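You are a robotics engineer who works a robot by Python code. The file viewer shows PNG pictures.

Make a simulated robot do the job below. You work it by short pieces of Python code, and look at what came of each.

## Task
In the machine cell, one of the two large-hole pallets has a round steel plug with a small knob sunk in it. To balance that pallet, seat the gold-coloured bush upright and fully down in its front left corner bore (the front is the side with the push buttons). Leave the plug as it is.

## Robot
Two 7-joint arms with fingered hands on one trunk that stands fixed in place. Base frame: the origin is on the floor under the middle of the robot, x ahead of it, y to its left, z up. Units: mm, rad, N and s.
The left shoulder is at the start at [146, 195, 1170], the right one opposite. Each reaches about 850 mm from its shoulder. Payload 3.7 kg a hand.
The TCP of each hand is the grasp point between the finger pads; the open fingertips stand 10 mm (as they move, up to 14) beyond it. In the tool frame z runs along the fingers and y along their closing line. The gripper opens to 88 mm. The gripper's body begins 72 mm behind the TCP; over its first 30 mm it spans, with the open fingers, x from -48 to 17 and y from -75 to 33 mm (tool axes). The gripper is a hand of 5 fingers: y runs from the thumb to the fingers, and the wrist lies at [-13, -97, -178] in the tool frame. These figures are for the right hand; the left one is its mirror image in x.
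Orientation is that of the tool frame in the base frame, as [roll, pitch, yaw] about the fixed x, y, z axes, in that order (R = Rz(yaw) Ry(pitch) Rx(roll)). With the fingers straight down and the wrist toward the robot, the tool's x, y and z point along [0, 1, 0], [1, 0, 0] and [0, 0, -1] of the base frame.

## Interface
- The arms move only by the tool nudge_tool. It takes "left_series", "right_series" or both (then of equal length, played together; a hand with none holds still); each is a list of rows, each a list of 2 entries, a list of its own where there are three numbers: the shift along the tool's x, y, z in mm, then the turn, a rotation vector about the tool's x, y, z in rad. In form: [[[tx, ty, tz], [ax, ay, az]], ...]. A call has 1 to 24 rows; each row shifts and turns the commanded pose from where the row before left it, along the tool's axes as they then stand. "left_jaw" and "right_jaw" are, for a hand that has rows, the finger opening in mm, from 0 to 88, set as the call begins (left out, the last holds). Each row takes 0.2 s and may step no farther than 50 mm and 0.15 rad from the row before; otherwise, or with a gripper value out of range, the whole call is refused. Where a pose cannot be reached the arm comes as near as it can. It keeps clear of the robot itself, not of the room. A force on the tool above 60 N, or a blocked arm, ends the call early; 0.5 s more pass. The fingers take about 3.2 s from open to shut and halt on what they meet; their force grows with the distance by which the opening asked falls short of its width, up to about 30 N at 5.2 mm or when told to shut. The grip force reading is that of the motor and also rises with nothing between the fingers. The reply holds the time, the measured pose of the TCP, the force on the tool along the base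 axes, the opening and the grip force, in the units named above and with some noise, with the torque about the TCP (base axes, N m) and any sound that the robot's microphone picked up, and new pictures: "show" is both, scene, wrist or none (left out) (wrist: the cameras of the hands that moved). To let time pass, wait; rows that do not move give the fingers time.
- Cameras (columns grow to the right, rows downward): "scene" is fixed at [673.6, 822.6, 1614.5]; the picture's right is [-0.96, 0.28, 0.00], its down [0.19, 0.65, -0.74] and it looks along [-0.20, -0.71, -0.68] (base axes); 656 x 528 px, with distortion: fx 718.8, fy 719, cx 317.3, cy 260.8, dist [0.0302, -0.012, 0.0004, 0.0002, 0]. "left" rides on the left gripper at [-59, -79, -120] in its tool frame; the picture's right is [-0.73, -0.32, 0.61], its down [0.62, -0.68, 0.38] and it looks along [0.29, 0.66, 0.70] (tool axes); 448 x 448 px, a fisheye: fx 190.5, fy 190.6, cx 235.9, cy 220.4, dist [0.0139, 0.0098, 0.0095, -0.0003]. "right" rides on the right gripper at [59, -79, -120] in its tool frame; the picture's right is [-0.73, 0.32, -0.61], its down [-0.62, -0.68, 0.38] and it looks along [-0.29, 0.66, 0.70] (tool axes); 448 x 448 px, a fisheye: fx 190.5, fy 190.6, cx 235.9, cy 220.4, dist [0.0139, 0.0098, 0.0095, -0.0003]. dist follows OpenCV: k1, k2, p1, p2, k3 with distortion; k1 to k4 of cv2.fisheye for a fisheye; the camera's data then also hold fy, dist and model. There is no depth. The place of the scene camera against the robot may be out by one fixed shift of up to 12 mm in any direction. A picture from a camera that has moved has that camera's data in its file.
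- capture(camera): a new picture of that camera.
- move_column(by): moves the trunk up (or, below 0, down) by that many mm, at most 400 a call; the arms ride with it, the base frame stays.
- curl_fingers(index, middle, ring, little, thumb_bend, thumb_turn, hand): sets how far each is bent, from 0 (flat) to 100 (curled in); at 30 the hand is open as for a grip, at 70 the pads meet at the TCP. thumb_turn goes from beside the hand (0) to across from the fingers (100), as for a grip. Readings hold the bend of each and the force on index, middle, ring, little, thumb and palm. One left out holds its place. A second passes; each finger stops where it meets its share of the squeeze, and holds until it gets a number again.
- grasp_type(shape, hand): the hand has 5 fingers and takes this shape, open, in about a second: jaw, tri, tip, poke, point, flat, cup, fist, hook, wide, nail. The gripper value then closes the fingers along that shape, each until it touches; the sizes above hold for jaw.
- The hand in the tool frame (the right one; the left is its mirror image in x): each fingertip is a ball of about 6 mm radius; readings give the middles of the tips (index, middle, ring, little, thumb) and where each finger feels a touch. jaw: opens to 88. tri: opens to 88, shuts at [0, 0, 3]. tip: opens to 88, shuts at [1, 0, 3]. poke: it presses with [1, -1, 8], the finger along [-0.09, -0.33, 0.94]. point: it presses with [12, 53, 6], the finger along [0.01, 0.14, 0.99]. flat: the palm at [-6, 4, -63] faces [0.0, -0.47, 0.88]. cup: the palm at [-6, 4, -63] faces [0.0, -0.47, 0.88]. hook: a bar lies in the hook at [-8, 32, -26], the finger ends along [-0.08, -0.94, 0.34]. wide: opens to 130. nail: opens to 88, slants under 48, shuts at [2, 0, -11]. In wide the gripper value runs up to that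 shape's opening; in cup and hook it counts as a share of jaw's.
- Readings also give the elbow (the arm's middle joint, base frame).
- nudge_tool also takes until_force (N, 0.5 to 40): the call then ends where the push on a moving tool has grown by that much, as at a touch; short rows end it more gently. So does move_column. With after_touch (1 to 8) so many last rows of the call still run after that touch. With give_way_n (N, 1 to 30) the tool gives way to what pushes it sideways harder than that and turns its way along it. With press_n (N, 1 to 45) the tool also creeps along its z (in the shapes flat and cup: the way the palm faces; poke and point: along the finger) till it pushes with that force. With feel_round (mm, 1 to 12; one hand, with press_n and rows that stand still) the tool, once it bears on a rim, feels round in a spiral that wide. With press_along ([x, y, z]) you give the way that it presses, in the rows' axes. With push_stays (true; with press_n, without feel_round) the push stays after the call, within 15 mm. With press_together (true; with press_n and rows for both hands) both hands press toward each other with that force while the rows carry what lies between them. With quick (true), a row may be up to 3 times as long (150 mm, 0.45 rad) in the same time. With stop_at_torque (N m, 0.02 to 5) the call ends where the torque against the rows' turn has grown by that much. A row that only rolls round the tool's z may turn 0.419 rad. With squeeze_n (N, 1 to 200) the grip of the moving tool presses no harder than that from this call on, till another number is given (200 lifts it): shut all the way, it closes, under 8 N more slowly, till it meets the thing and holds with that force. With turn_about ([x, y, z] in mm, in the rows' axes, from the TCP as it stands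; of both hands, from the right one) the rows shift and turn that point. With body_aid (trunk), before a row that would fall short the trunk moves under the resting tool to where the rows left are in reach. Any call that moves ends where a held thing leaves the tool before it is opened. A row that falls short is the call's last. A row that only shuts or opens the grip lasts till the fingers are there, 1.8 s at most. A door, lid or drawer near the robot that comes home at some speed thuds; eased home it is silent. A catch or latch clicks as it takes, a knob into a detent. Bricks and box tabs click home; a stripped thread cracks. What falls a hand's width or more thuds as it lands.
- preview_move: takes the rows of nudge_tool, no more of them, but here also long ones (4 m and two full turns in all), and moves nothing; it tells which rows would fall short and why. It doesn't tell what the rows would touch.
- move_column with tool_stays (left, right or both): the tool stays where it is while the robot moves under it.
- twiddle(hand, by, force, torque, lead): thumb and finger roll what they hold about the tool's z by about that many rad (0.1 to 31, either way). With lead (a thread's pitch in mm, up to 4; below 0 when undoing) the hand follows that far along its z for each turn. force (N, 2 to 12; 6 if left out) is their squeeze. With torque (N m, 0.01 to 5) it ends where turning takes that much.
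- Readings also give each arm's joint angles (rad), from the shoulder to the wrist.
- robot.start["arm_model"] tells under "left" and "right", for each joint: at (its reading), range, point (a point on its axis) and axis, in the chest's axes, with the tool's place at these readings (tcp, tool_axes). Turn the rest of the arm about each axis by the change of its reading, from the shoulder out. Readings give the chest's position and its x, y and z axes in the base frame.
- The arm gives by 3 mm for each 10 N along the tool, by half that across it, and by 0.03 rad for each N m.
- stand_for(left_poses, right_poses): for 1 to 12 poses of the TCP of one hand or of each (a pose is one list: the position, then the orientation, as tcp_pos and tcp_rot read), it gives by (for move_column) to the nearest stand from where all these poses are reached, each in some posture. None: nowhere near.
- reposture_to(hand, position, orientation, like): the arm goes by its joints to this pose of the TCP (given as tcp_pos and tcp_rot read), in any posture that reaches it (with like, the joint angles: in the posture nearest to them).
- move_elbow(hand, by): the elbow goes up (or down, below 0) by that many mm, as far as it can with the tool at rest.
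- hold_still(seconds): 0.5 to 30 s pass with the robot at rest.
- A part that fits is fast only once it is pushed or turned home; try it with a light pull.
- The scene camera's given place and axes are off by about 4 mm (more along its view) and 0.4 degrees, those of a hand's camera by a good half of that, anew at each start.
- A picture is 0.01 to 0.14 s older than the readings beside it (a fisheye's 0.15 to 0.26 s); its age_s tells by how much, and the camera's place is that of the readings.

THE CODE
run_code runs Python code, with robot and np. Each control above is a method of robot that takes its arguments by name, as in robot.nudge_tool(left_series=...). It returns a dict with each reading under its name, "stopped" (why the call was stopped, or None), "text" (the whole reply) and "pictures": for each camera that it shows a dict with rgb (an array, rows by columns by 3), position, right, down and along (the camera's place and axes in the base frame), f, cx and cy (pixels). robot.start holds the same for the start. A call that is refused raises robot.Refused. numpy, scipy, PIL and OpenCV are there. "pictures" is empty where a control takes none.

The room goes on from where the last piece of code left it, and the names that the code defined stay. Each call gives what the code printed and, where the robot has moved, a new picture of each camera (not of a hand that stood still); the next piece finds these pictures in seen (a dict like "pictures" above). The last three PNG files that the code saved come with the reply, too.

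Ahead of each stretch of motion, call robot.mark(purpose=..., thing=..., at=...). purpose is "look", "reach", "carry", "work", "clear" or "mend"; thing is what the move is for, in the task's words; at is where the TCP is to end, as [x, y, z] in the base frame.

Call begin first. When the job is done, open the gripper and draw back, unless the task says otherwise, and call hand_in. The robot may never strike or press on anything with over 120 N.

Request:
begin()

```text
The code runs in /workdir/runs/start0.
t: 0.0
left_tcp_pos: [373.1, 468.3, 1185.1]
left_tcp_rot: [-3.142, 0.0, 1.573]
left_ft_force: [-0.2, -0.2, -1.1]
left_wrist_torque: [0.0, -0.01, 0.0]
left_gripper_width: 87.8
left_grip_force: 0.0
left_shape: jaw
left_bend: [30.0, 30.0, 30.0, 30.0, 30.0, 97.0]
left_finger forces: [0.0, 0.0, 0.1, 0.0, 0.1, 0.0]
left_fingertips: [[-4.4, 49.0, 1.4], [8.9, 49.8, 2.7], [23.4, 50.0, -0.1], [35.8, 47.6, -16.2], [1.0, -50.6, 1.3]]
left_joint angles: [0.077, 1.244, 1.321, 2.114, 1.597, -2.011, 0.25]
left_elbow: [133.5, 521.5, 1090.9]
right_tcp_pos: [470.5, 19.2, 1180.9]
right_tcp_rot: [-3.141, 0.001, 1.57]
right_ft_force: [0.6, -0.1, -0.8]
right_wrist_torque: [-0.02, 0.02, 0.04]
right_gripper_width: 87.5
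right_grip_force: 0.0
right_shape: jaw
right_bend: [30.0, 30.0, 30.0, 30.0, 30.0, 97.0]
right_finger forces: [0.0, 0.1, 0.1, 0.1, 0.0, 0.0]
right_fingertips: [[5.0, 49.4, 2.8], [-9.4, 50.0, 3.4], [-23.0, 50.2, -0.1], [-35.8, 48.1, -16.6], [-0.1, -50.0, 1.0]]
right_joint angles: [2.22, 0.349, -1.206, 2.152, -1.703, 1.943, -1.421]
right_elbow: [446.9, -283.6, 1277.9]
trunk travel left (down, up): [-191.0, 224.0]
chest position: [128.2, 0.5, 1177.2]
chest axes: [[0.9458, 0.0004, -0.3248], [-0.0004, 1.0, 0.0], [0.3248, 0.0001, 0.9458]]
at 0 s; pictures: scene, right, left
```

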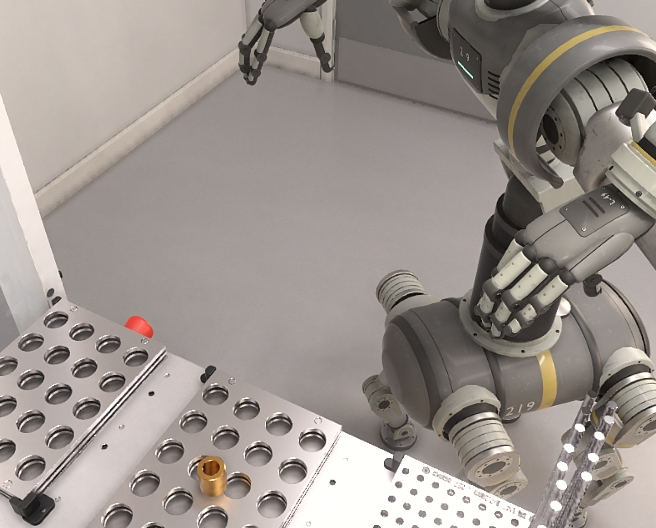

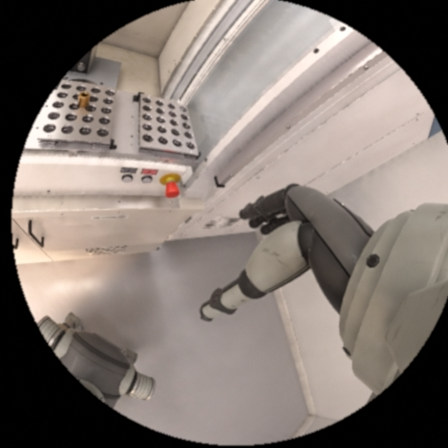

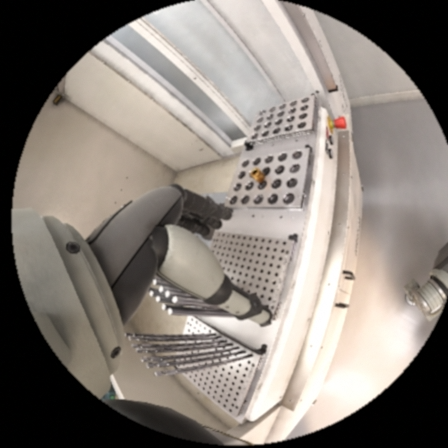

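```python
import cv2, json
from PIL import Image
S=robot.start
print(S.keys())
for k,p in S['pictures'].items():
    print(k,{a:b for a,b in p.items() if a!='rgb'})
print(S['arm_model'])
def crop(rgb,box,s,name):
    im=Image.fromarray(rgb).crop(box); im=im.resize((int(im.width*s),int(im.height*s)),Image.LANCZOS); im.save(name)
P=S['pictures']
crop(P['scene']['rgb'],(0,280,380,528),3.5,'a.png')
crop(P['right']['rgb'],(20,50,220,210),6,'b.png')
crop(P['left']['rgb'],(200,80,360,240),7,'c.png')
```

```text
dict_keys(['stopped', 'text', 't', 'left_tcp_pos', 'left_tcp_rot', 'left_ft_force', 'left_wrist_torque', 'left_gripper_width', 'left_grip_force', 'left_shape', 'left_bend', 'left_finger forces', 'left_fingertips', 'left_joint angles', 'left_elbow', 'right_tcp_pos', 'right_tcp_rot', 'right_ft_force', 'right_wrist_torque', 'right_gripper_width', 'right_grip_force', 'right_shape', 'right_bend', 'right_finger forces', 'right_fingertips', 'right_joint angles', 'right_elbow', 'trunk travel left (down, up)', 'chest position', 'chest axes', 'pictures', 'arm_model'])
scene {'position': array([ 673.6,  822.6, 1614.5]), 'right': array([-0.9611,  0.2762,  0.    ]), 'down': array([ 0.1869,  0.6505, -0.7362]), 'along': array([-0.2033, -0.7075, -0.6768]), 'f': 718.8, 'cx': 317.3, 'cy': 260.8, 'fy': 719.0, 'dist': array([ 0.0302, -0.012 ,  0.0004,  0.0002,  0.    ]), 'model': 'radial', 'age_s': 0.113}
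right {'position': array([ 390.4,   77.3, 1301.8]), 'right': array([ 0.3237, -0.7261,  0.6066]), 'down': array([-0.6815, -0.6237, -0.3829]), 'along': array([ 0.6563, -0.2894, -0.6968]), 'f': 190.5, 'cx': 235.9, 'cy': 220.4, 'fy': 190.6, 'dist': array([ 0.0139,  0.0098,  0.0095, -0.0003]), 'model': 'fisheye', 'age_s': 0.214}
left {'position': array([ 293.1,  409.6, 1304.9]), 'right': array([-0.3235, -0.7265, -0.6062]), 'down': array([-0.6809,  0.6236, -0.3839]), 'along': array([ 0.6569,  0.2886, -0.6964]), 'f': 190.5, 'cx': 235.9, 'cy': 220.4, 'fy': 190.6, 'dist': array([ 0.0139,  0.0098,  0.0095, -0.0003]), 'model': 'fisheye', 'age_s': 0.197}
{'left': {'at': [0.07645, 1.24459, 1.32069, 2.11359, 1.59785, -2.0101, 0.24976], 'range': [[-1.15192, 2.96706], [-0.40143, 2.56563], [-2.56563, 2.56563], [0.03491, 2.51327], [-2.86234, 2.86234], [-2.00713, 2.00713], [-3.00197, 3.00197]], 'point': [[20.0, 125.0, 0.0], [20.0, 195.0, 0.0], [22.4, 289.6, -31.9], [33.4, 519.6, -78.3], [50.4, 526.7, 22.8], [79.4, 480.1, 224.3], [124.9, 480.0, 193.6]], 'axis': [[0.0, -1.0, 0.0], [0.9971, 0.0, 0.0764], [-0.0245, -0.9473, 0.3195], [0.984, -0.0793, -0.1597], [-0.1386, 0.2235, -0.9648], [-0.1387, -0.969, -0.2045], [-0.8286, 0.0005, 0.5599]], 'slides': [False, False, False, False, False, False, False], 'tcp': [228.8, 467.4, 87.6], 'tool_axes': [[0.0004, 1.0, -0.0002], [0.9458, -0.0003, 0.3248], [0.3248, -0.0004, -0.9458]]}, 'right': {'at': [2.22023, 0.34924, -1.20532, 2.15234, -1.70292, 1.94185, -1.42035], 'range': [[-1.15192, 2.96706], [-0.40143, 2.56563], [-2.56563, 2.56563], [0.03491, 2.51327], [-2.86234, 2.86234], [-2.00713, 2.00713], [-3.00197, 3.00197]], 'point': [[20.0, -125.0, 0.0], [20.0, -195.0, 0.0], [94.7, -229.2, 56.7], [270.2, -282.5, 203.4], [252.3, -186.1, 234.1], [173.2, 6.4, 252.4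], [218.7, 6.4, 221.6]], 'axis': [[0.0, -1.0, 0.0], [0.6048, 0.0, -0.7964], [0.7484, -0.3421, 0.5683], [-0.6622, -0.3358, 0.6699], [-0.379, 0.9213, 0.0872], [-0.5535, -0.1502, -0.8192], [0.8286, 0.0003, -0.5599]], 'slides': [False, False, False, False, False, False, False], 'tcp': [322.5, 19.0, 115.6], 'tool_axes': [[-0.0004, 1.0, -0.0001], [0.9458, 0.0005, 0.3247], [0.3247, 0.0001, -0.9458]]}}
at 0 s; pictures: a.png, b.png, c.png
```

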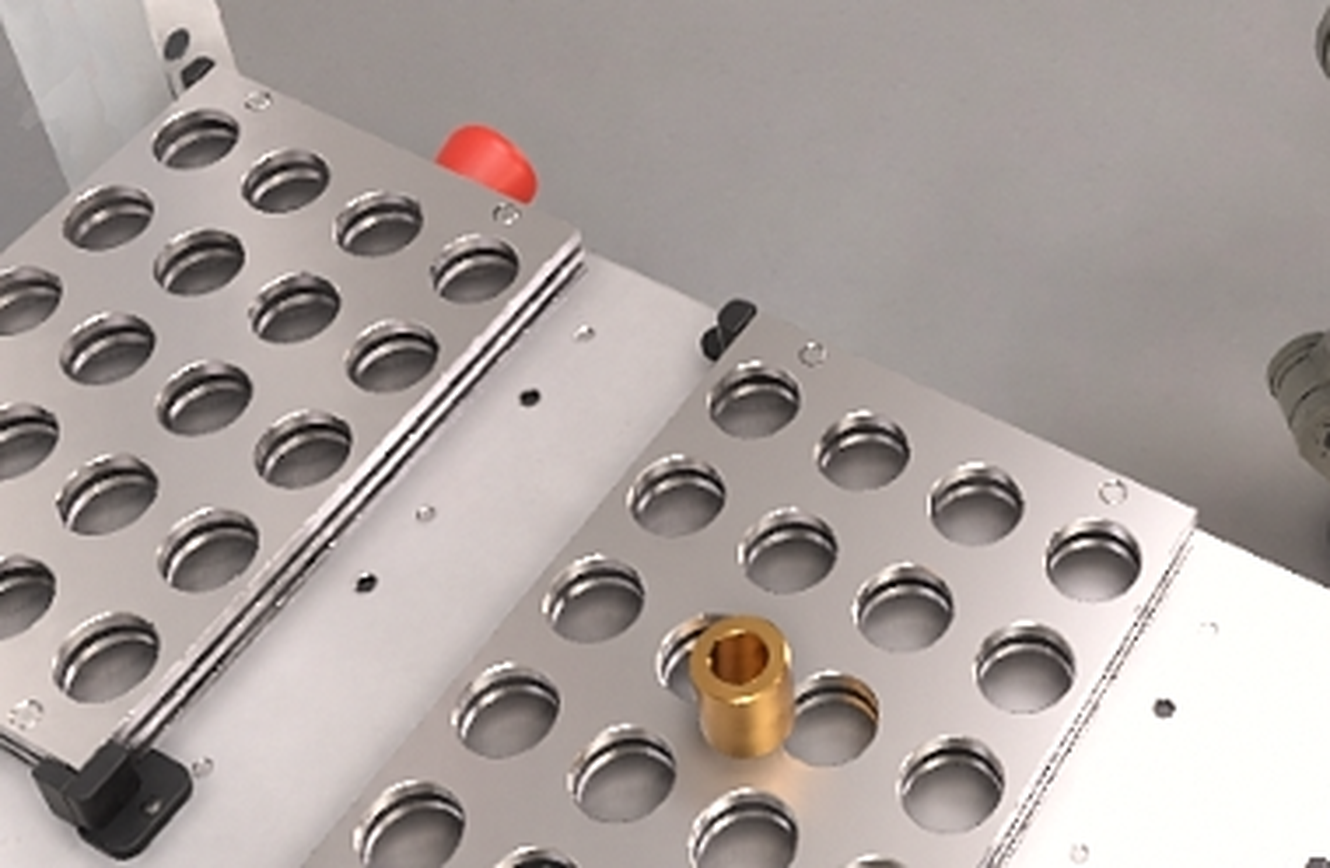

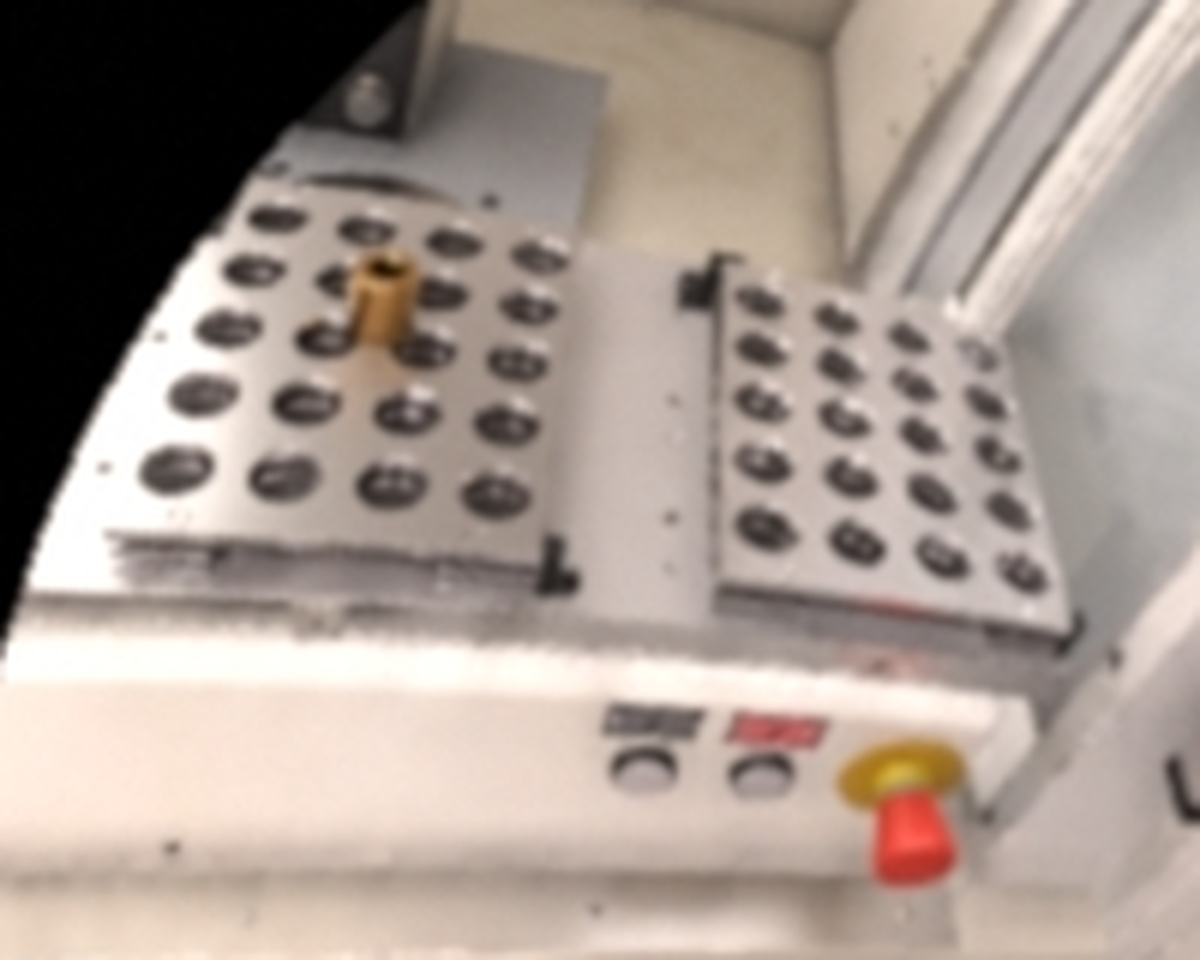

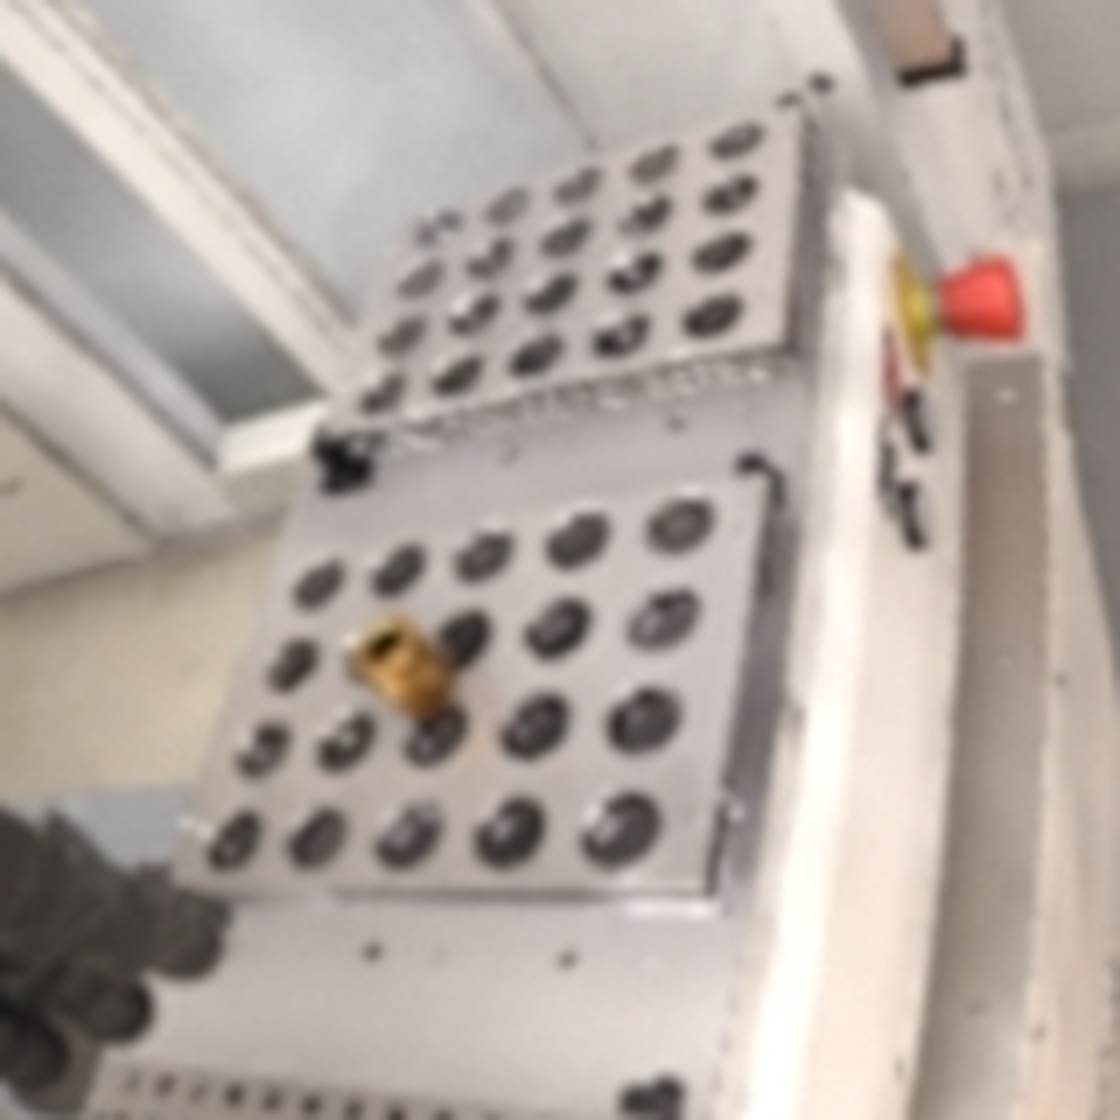

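```python
from scipy.spatial.transform import Rotation as Rot
from scipy.optimize import least_squares
np.set_printoptions(precision=3,suppress=True,linewidth=150)
def Kof(p): return np.array([[p['f'],0,p['cx']],[0,p['fy'],p['cy']],[0,0,1.]])
def Rof(p):
    R=np.array([p['right'],p['down'],p['along']]).T
    u,s,vt=np.linalg.svd(R); return u@vt
def ray(p,uv):
    uv=np.array(uv,float).reshape(-1,1,2)
    if p['model']=='fisheye':
        x=(uv[:,0,0]-p['cx'])/p['f']; y=(uv[:,0,1]-p['cy'])/p['fy']; td=np.hypot(x,y); t=td.copy(); k=p['dist']
        for i in range(30):
            t=t-(t*(1+k[0]*t**2+k[1]*t**4+k[2]*t**6+k[3]*t**8)-td)/(1+3*k[0]*t**2+5*k[1]*t**4+7*k[2]*t**6+9*k[3]*t**8)
        s=np.sin(t)/np.maximum(td,1e-9); d=np.c_[x*s,y*s,np.cos(t)]
    else:
        n=cv2.undistortPoints(uv,Kof(p),np.array(p['dist']))[:,0]; d=np.c_[n,np.ones(len(n))]
        d/=np.linalg.norm(d,axis=1)[:,None]
    return d@Rof(p).T
def proj(p,X):
    X=np.array(X,float).reshape(-1,3); c=(X-p['position'])@Rof(p); k=p['dist']
    if p['model']=='fisheye':
        r=np.hypot(c[:,0],c[:,1]); t=np.arctan2(r,c[:,2]); td=t*(1+k[0]*t**2+k[1]*t**4+k[2]*t**6+k[3]*t**8)
        x=c[:,0]/np.maximum(r,1e-9)*td; y=c[:,1]/np.maximum(r,1e-9)*td
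    else:
        a=c[:,0]/c[:,2]; b=c[:,1]/c[:,2]; r2=a*a+b*b; f=1+k[0]*r2+k[1]*r2**2+k[4]*r2**3
        x=a*f+2*k[2]*a*b+k[3]*(r2+2*a*a); y=b*f+k[2]*(r2+2*b*b)+2*k[3]*a*b
    return np.c_[x*p['f']+p['cx'],y*p['fy']+p['cy']]
def tri(obs):
    A=np.zeros((3,3));b=np.zeros(3)
    for p,uv in obs:
        d=ray(p,uv)[0]; M=np.eye(3)-np.outer(d,d); A+=M; b+=M@p['position']
    X=np.linalg.solve(A,b); return X,[float(np.linalg.norm(proj(p,X)[0]-uv)) for p,uv in obs]
def onz(p,uv,z):
    d=ray(p,uv); return p['position']+d*((z-p['position'][2])/d[:,2])[:,None]
def avg(cam,n=8):
    ps=[robot.capture(camera=cam)['pictures'][cam] for i in range(n)]
    q=dict(ps[-1]); q['rgb']=np.clip(np.mean([p['rgb'].astype(float) for p in ps],0)+.5,0,255).astype(np.uint8)
    for k in ['position','right','down','along']: q[k]=np.mean([p[k] for p in ps],0)
    return q
A0={c:avg(c,6) for c in ['scene','left','right']}
sc=lambda x,y:np.array([(x+.5)/3.5-.5,(y+.5)/3.5-.5+280])
rc=lambda x,y:np.array([(x+.5)/6-.5+20,(y+.5)/6-.5+50])
lc=lambda x,y:np.array([(x+.5)/7-.5+200,(y+.5)/7-.5+80])
pts={'R_FL':((474,268),(765,528),(714,316)),'R_FR':((196,138),(1022,571),(737,141)),'R_BL':((107,657),(760,299),(381,394)),
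'L_FL':((1093,560),(176,468),(622,829)),'L_FR':((755,400),(495,495),(680,525)),'L_BR':((409,826),(540,256),(320,584)),'bush top':((741,657),(386,268),(383,645))}
for k,(a,b,c) in pts.items():
    print(k,*tri([(A0['scene'],sc(*a)),(A0['right'],rc(*b)),(A0['left'],lc(*c))]))
crop(A0['right']['rgb'],(130,80,210,165),12,'a.png')
crop(A0['right']['rgb'],(0,0,448,448),2.5,'b.png')
crop(A0['left']['rgb'],(0,0,448,448),2.5,'c.png')
```

```text
R_FL [726.642 243.909 965.731] [0.9518171607359349, 0.9475379934580549, 0.48304095043077283]
R_FR [813.816 156.923 966.281] [0.972662704351893, 1.025471253449224, 0.835794215546777]
R_BL [842.806 361.646 967.661] [0.4750441783585376, 0.8148134616895398, 0.8399961135225228]
L_FL [559.941 410.896 966.207] [1.631415362186051, 0.4990032500872536, 0.6871962028857972]
L_FR [646.951 323.461 965.809] [0.7513277922882784, 0.8090258979618375, 0.501654550347968]
L_BR [763.288 439.999 967.505] [1.006731228476091, 0.7100888430619714, 0.7592550158414427]
bush top [668.05  432.903 997.235] [1.055265454760999, 0.7279256983443271, 0.829279016447708]
at 0 s; pictures: a.png, b.png, c.png
```

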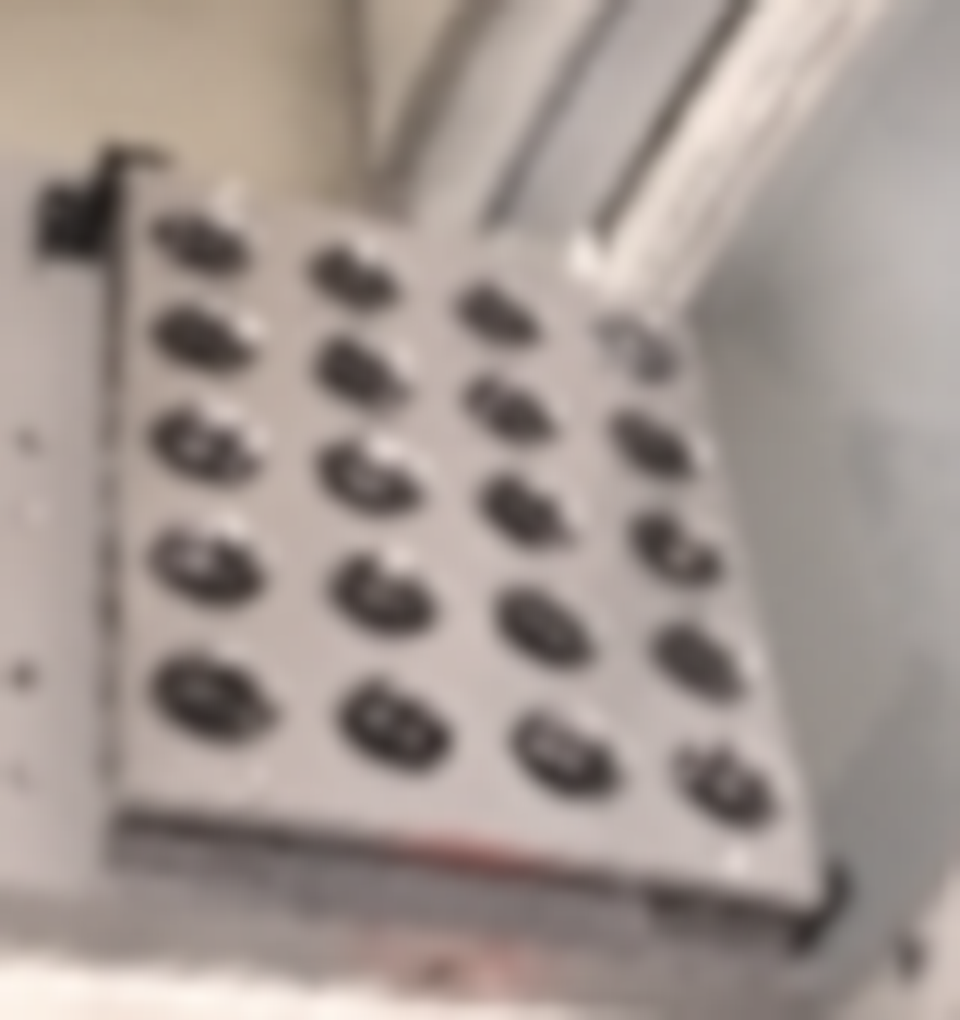

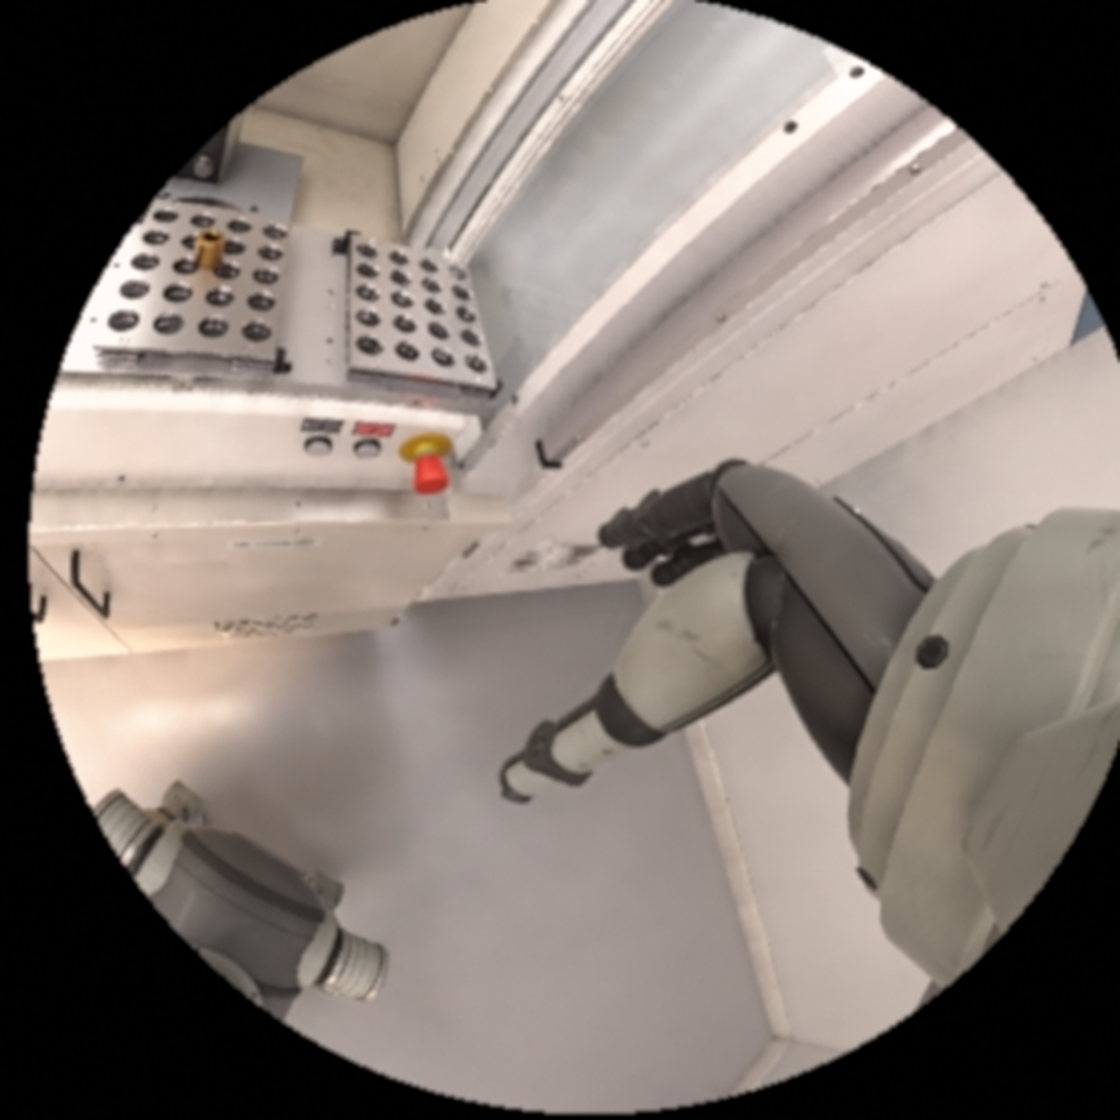

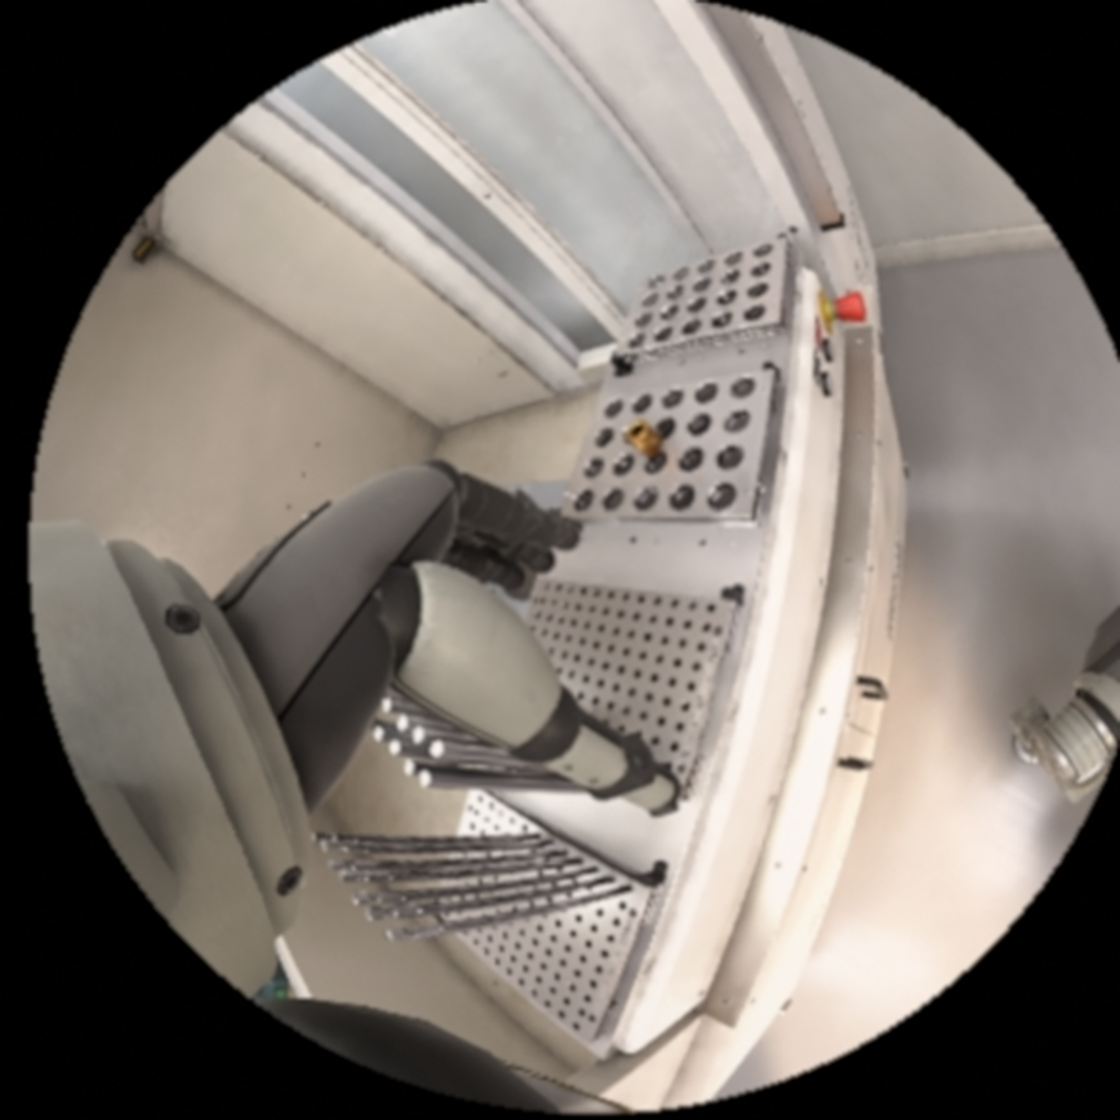

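```python
def ortho(p,c,z,half,res,ang=0.,interp=cv2.INTER_CUBIC):
    # picture up = direction ang ; right = ang-90deg
    n=int(2*half/res); u=np.array([np.sin(ang),-np.cos(ang)]); v=np.array([np.cos(ang),np.sin(ang)])
    g=(np.arange(n)-(n-1)/2)*res; U,V=np.meshgrid(g,-g)
    X=np.c_[c[0]+U.ravel()*u[0]+V.ravel()*v[0],c[1]+U.ravel()*u[1]+V.ravel()*v[1],np.full(n*n,z)]
    uv=proj(p,X).astype(np.float32).reshape(n,n,2)
    return cv2.remap(p['rgb'],uv[...,0],uv[...,1],interp)
Image.fromarray(ortho(A0['scene'],(720,350),966.5,220,0.4,np.pi/4)).save('a.png')
crop(A0['scene']['rgb'],(175,435,265,515),12,'b.png')
crop(A0['scene']['rgb'],(376,340,656,528),4,'c.png')
```

```text
at 0 s; pictures: a.png, b.png, c.png
```

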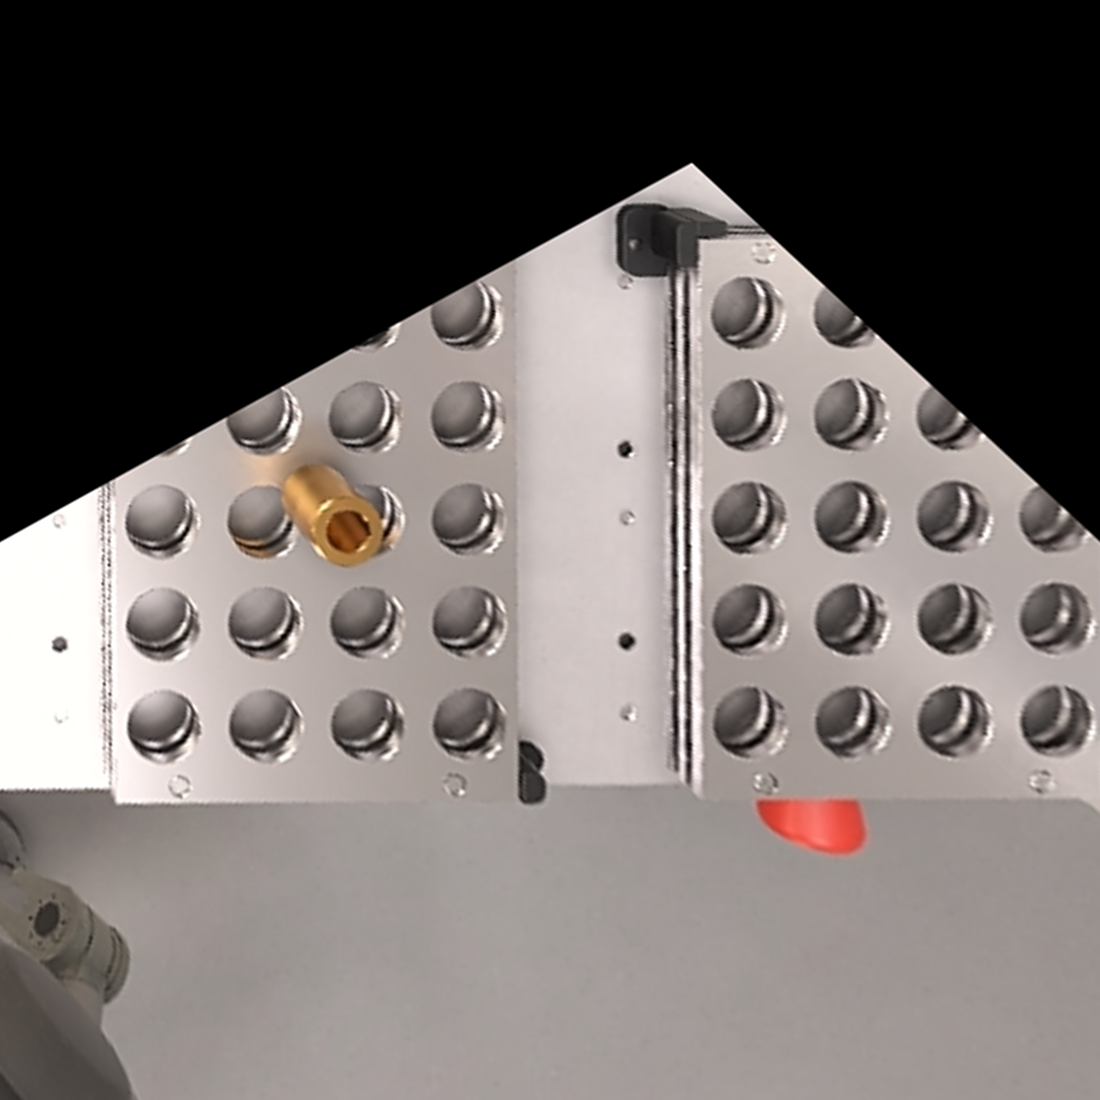

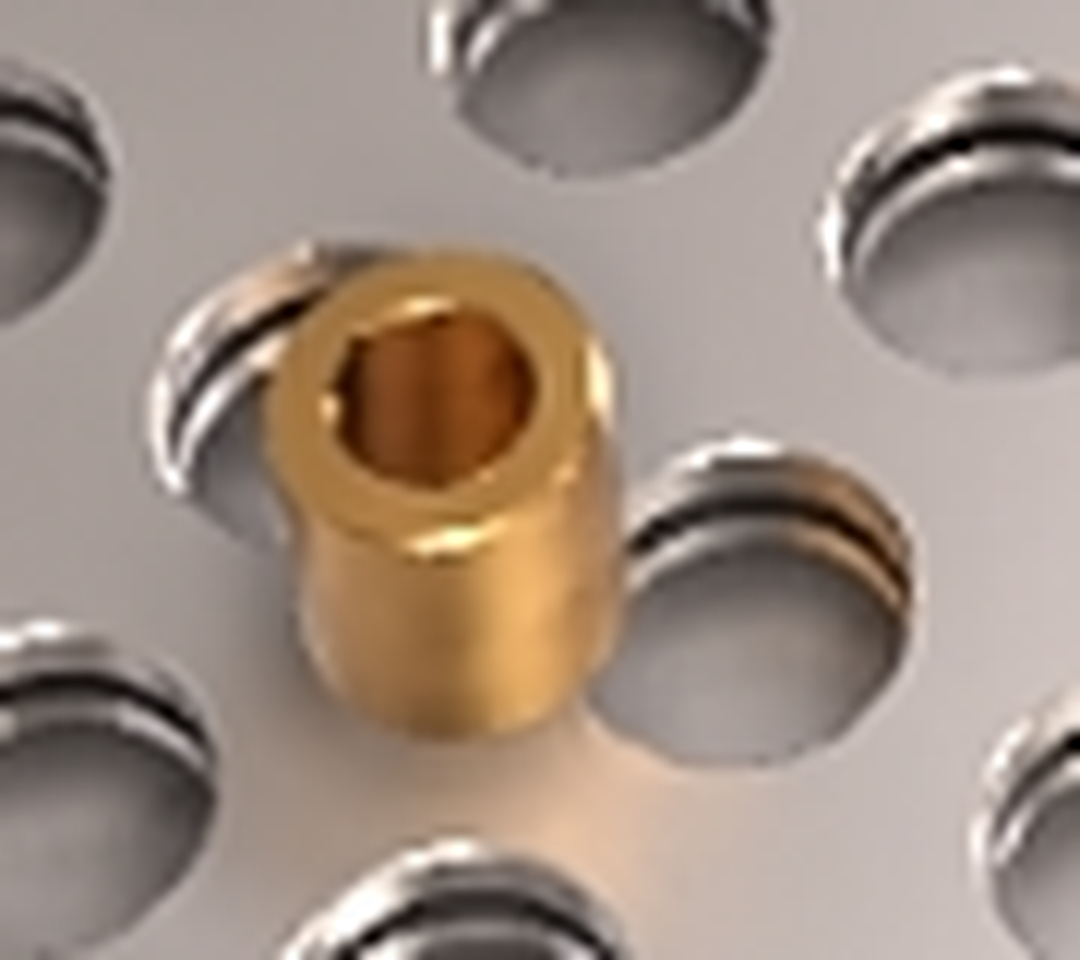

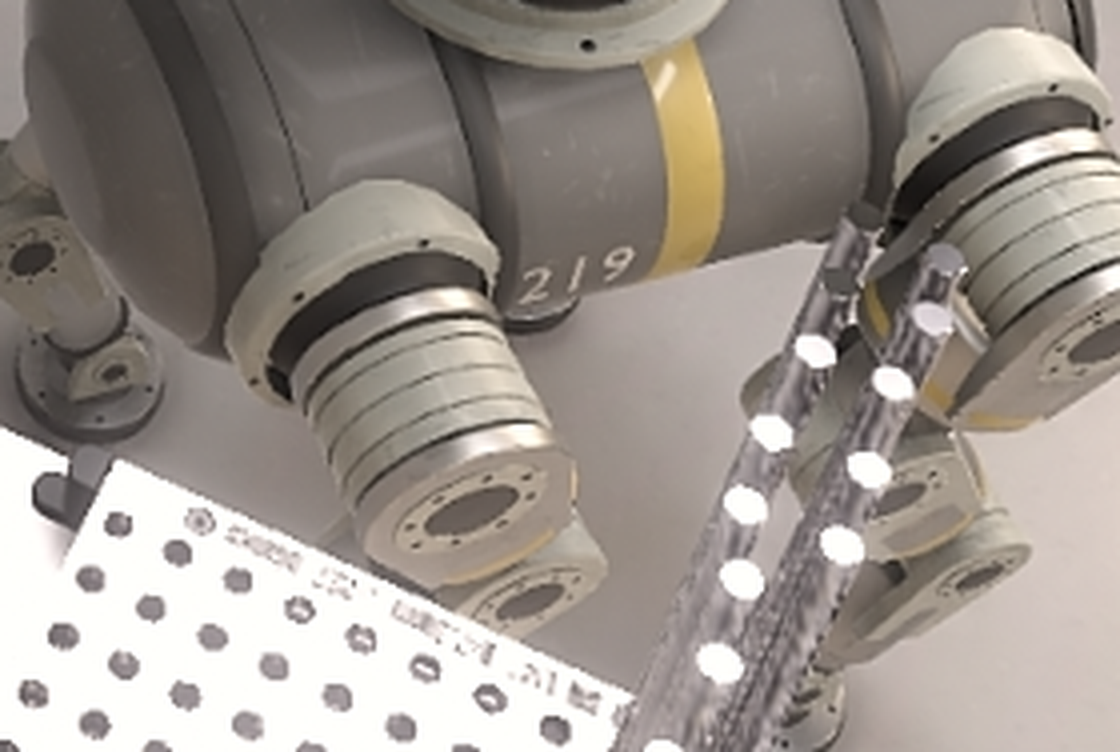

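```python
for k,(a,b,c) in {'h1':((529,397),(670,518),(677,423)),'h2':((366,582),(673,401),(510,456)),'h3':((1164,708),(104,467),(567,961))}.items():
    print(k,*tri([(A0['scene'],sc(*a)),(A0['right'],rc(*b)),(A0['left'],lc(*c))]))
s12=lambda x,y:np.array([(x+.5)/12-.5+175,(y+.5)/12-.5+435])
def fitc(P):
    P=np.array(P)[:,:2]; r=least_squares(lambda q:np.hypot(*(P-q[:2]).T)-q[2],[*P.mean(0),13]); return r.x,np.std(r.fun)
bot=[(300,620),(320,675),(370,720),(450,742),(530,725),(580,685),(615,620)]
top=[(265,410),(290,340),(350,280),(450,248),(530,260),(590,315),(613,390),(585,470),(520,525),(430,555),(340,535),(285,485)]
print(fitc(onz(A0['scene'],[s12(*p) for p in bot],966.5)))
for z in (994,996,998,1000,1002): print(z,fitc(onz(A0['scene'],[s12(*p) for p in top],z)))
s4=lambda x,y:np.array([(x+.5)/4-.5+376,(y+.5)/4-.5+340])
print('small pallet holes',onz(A0['scene'],[s4(118,523),s4(177,551),s4(555,730),s4(90,578)],966))
for z in (1100,1150,1200,1250): print(z,onz(A0['scene'],[s4(865,215),s4(945,262),s4(718,662),s4(742,580)],z).tolist())
Image.fromarray(ortho(A0['left'],(450,550),966.5,400,0.8,np.pi/4)).save('a.png')
crop(A0['scene']['rgb'],(95,330,185,410),12,'b.png')
```

```text
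h1 [716.589 284.526 943.647] [0.8760545996695704, 0.9102651188677043, 0.500920442315918]
h2 [772.447 341.169 943.902] [0.7445921183931818, 0.9082839336421642, 0.6439039521872126]
h3 [549.629 451.921 944.519] [2.233230678480301, 0.514267767072648, 1.0322949816644023]
(array([668.824, 431.409,  13.184]), np.float64(0.19580025296601142))
994 (array([667.859, 430.19 ,  13.863]), np.float64(0.10916898879946957))
996 (array([667.877, 431.455,  13.818]), np.float64(0.10881711454063592))
998 (array([667.896, 432.72 ,  13.774]), np.float64(0.1084652402818329))
1000 (array([667.914, 433.985,  13.729]), np.float64(0.10811336602300194))
1002 (array([667.933, 435.25 ,  13.684]), np.float64(0.10776149176419011))
small pallet holes [[479.885 469.535 966.   ]
 [468.539 480.9   966.   ]
 [400.022 549.264 966.   ]
 [492.129 481.909 966.   ]]
1100 [[335.016987379214, 516.2667872104345, 1100.0], [325.3334666257076, 531.9395814734634, 1100.0], [419.97173899059356, 601.7375941815237, 1100.0], [406.5495677611481, 587.5446254311428, 1100.0]]
1150 [[367.9210702383769, 546.0367787351736, 1150.0], [359.1786107825873, 560.1864637403764, 1150.0], [444.6197721304776, 623.2013848344369, 1150.0], [432.5019907192484, 610.3877133387091, 1150.0]]
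1200 [[400.8251530975398, 575.8067702599127, 1200.0], [393.02375493946704, 588.4333460072897, 1200.0], [469.2678052703616, 644.6651754873501, 1200.0], [458.4544136773487, 633.2308012462754, 1200.0]]
1250 [[433.72923595670267, 605.5767617846518, 1250.0], [426.8688990963468, 616.6802282742029, 1250.0], [493.91583841024556, 666.1289661402632, 1250.0], [484.40683663544894, 656.0738891538417, 1250.0]]
at 0 s; pictures: a.png, b.png
```

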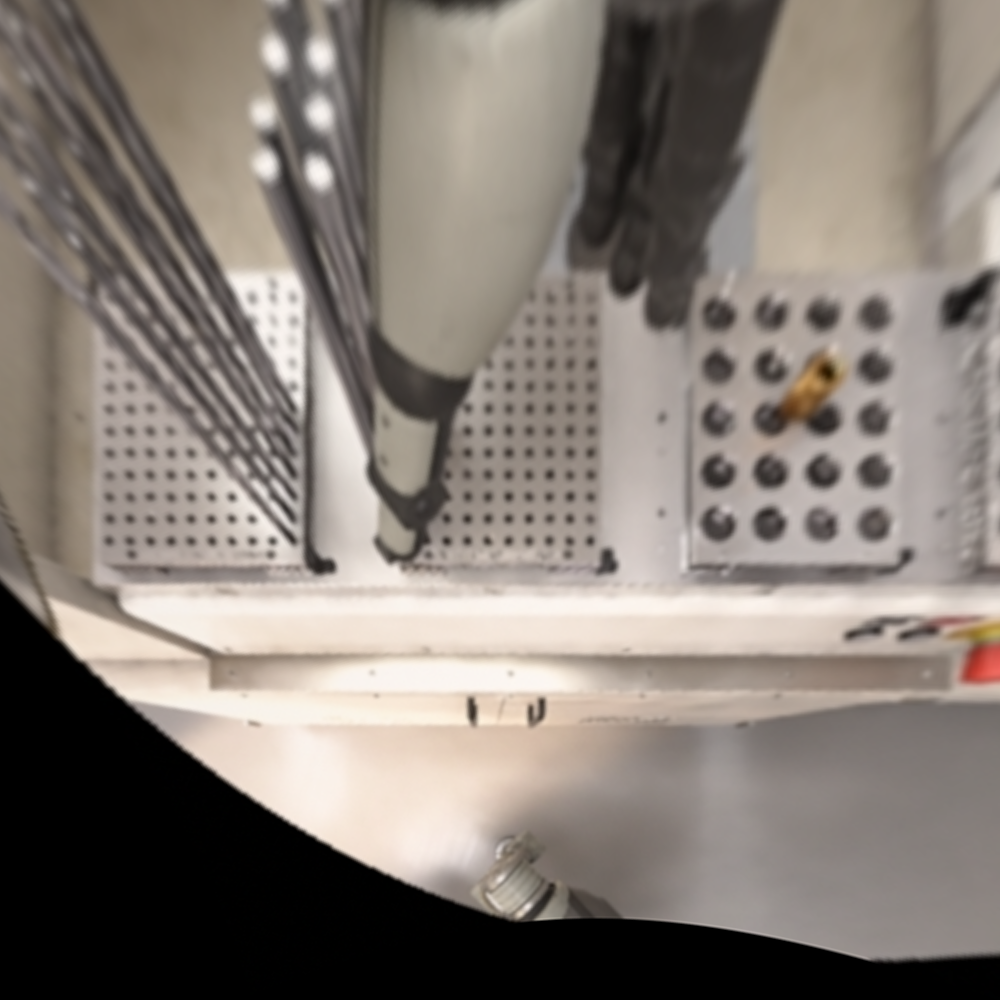

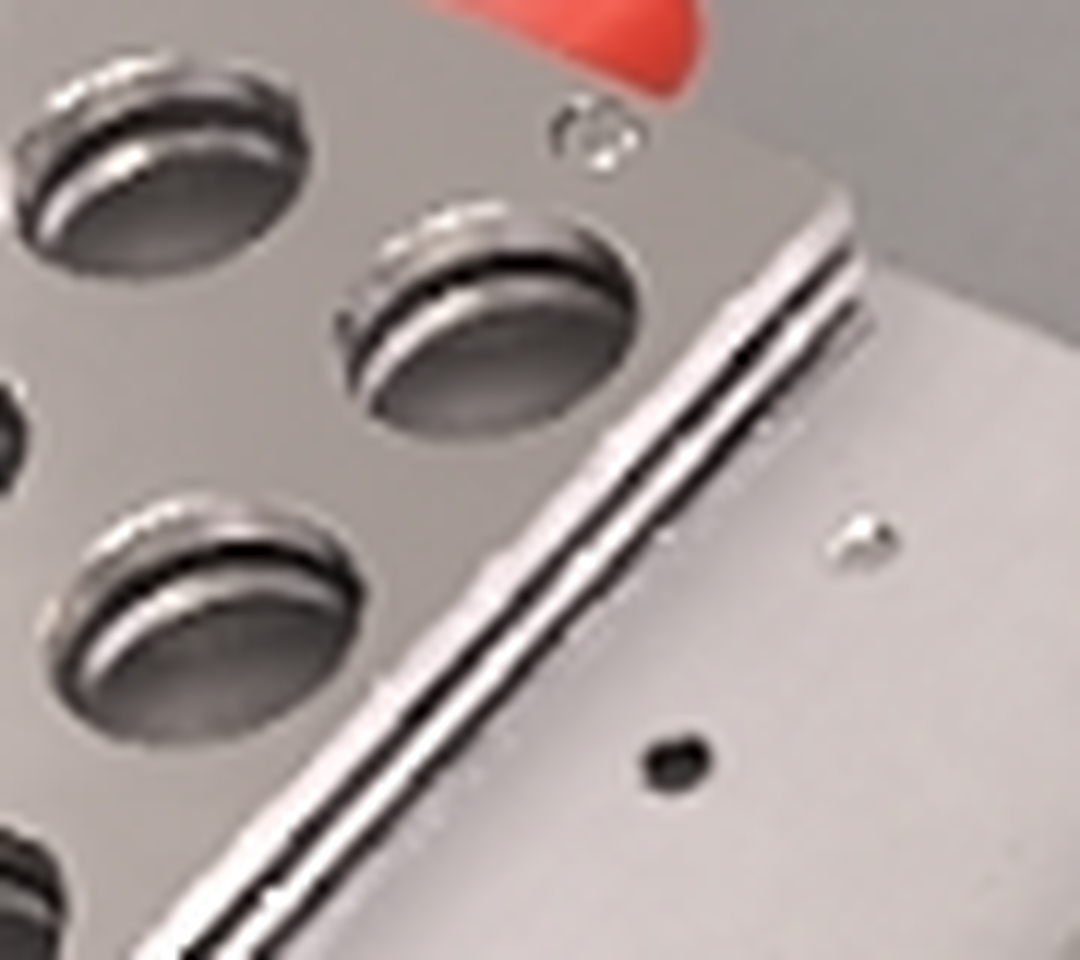

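```python
def pose(r,h='left'): return np.array(r[h+'_tcp_pos'],float),Rot.from_euler('xyz',r[h+'_tcp_rot'])
RD=Rot.from_matrix(np.array([[0,1,0],[1,0,0],[0,0,-1.]]).T)
def rows_from(p0,R0,ps,Rs):
    rows=[];p,R=p0,R0
    for q,Q in zip(ps,Rs):
        rows.append([R.inv().apply(np.array(q)-p).tolist(),(R.inv()*Q).as_rotvec().tolist()]); p,R=np.array(q),Q
    return rows
def ease(n): 
    t=np.arange(1,n+1)/n; return 3*t**2-2*t**3
def bez(C,s):
    C=[np.array(c,float) for c in C]
    while len(C)>1: C=[a*(1-s)+b*s for a,b in zip(C[:-1],C[1:])]
    return C[0]
def path(p0,R0,ctrl,R1,n):
    ss=ease(n); w=(R0.inv()*R1).as_rotvec()
    return rows_from(p0,R0,[bez([p0]+list(ctrl),s) for s in ss],[R0*Rot.from_rotvec(w*s) for s in ss])
p0,R0=pose(S)
ps=[(470,455,1160),(570,443,1115),(668,430,1050),(668,430,998),(668,430,1030),(727,242,1020),(727,242,978)]
print(robot.preview_move(left_series=rows_from(p0,R0,ps,[RD]*len(ps)))['text'])
print(robot.stand_for(left_poses=[[668,430,998,np.pi,0,np.pi/2],[727,242,978,np.pi,0,np.pi/2]]))
h=[(335,330),(365,255),(430,210),(490,198),(570,215),(620,255),(638,310),(610,380),(540,428),(470,441),(400,428),(352,388)]
print(fitc(onz(A0['scene'],[((x+.5)/12-.5+95,(y+.5)/12-.5+330) for x,y in h],966.)))
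```

```text
every row is in reach
left fingertips at the last pose, as now bent (base frame): [[775.0, 235.0, 976.0], [776.0, 249.0, 975.0], [776.0, 263.0, 978.0], [774.0, 276.0, 994.0], [676.0, 240.0, 977.0]]
{'stopped': None, 'text': 'by: 0.0', 'by': 0.0, 'pictures': {}}
(array([727.711, 243.3  ,  14.915]), np.float64(0.623686845693777))
at 0 s; pictures: scene
```

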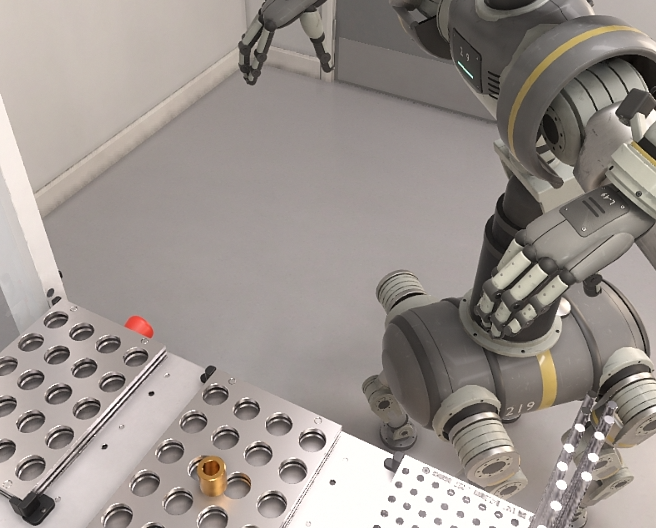

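```python
YAW=np.radians(15); RG=Rot.from_euler('z',YAW)*RD
def show(r):
    print('stopped:',r['stopped'])
    print('\n'.join(l for l in r['text'].split('\n') if not l.startswith('right_') and not l.startswith('chest axes')))
robot.mark(purpose='reach',thing='gold-coloured bush',at=[668,431,998])
r=robot.grasp_type(shape='tri',hand='left'); show(r)
p0,R0=pose(r)
r=robot.nudge_tool(left_series=path(p0,R0,[(480,420,1150),(600,424,1085)],RG,10),left_jaw=50); show(r)
A1={c:avg(c,5) for c in ['left']}
crop(A1['left']['rgb'],(0,0,448,448),2.5,'a.png')
```

```text
stopped: None
t: 0.9
left_tcp_pos: [373.2, 468.2, 1185.1]
left_tcp_rot: [-3.142, 0.0, 1.573]
left_ft_force: [0.0, 0.1, 0.1]
left_wrist_torque: [0.02, 0.0, 0.02]
left_gripper_width: 86.0
left_grip_force: 0.0
left_shape: tri
left_bend: [31.0, 30.0, 92.0, 92.0, 30.0, 97.0]
left_finger forces: [0.0, 0.0, 0.1, 0.0, 0.0, 0.0]
left_fingertips: [[-6.4, 49.9, 1.8], [7.4, 50.6, 3.6], [20.6, -7.2, -41.5], [30.0, -8.0, -46.7], [1.0, -50.6, 1.3]]
left_joint angles: [0.077, 1.244, 1.321, 2.114, 1.597, -2.011, 0.25]
left_elbow: [134.8, 517.6, 1092.1]
trunk travel left (down, up): [-191.0, 224.0]
chest position: [128.2, 0.4, 1177.2]
stopped: None
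t: 3.4
left_tcp_pos: [599.7, 422.5, 1086.2]
left_tcp_rot: [3.14, 0.0, 1.83]
left_ft_force: [0.2, 0.3, -0.4]
left_wrist_torque: [-0.01, 0.02, 0.02]
left_gripper_width: 49.5
left_grip_force: 0.1
left_shape: tri
left_bend: [47.0, 47.0, 95.0, 96.0, 48.0, 100.0]
left_finger forces: [0.0, 0.1, 0.0, 0.0, 0.0, 0.0]
left_fingertips: [[-7.6, 31.4, 2.2], [6.9, 31.5, 3.0], [21.0, -5.7, -45.5], [31.4, -6.2, -52.2], [-0.4, -32.4, 2.5]]
left_joint angles: [-0.312, 1.768, 0.812, 1.883, 1.33, -1.187, 0.778]
left_elbow: [214.9, 515.0, 1225.7]
left joints allow a turn about the tool's z of: [3.142, -2.793]
trunk travel left (down, up): [-191.0, 224.0]
chest position: [128.4, 0.4, 1177.0]
at 3 s; pictures: scene, left, a.png
```

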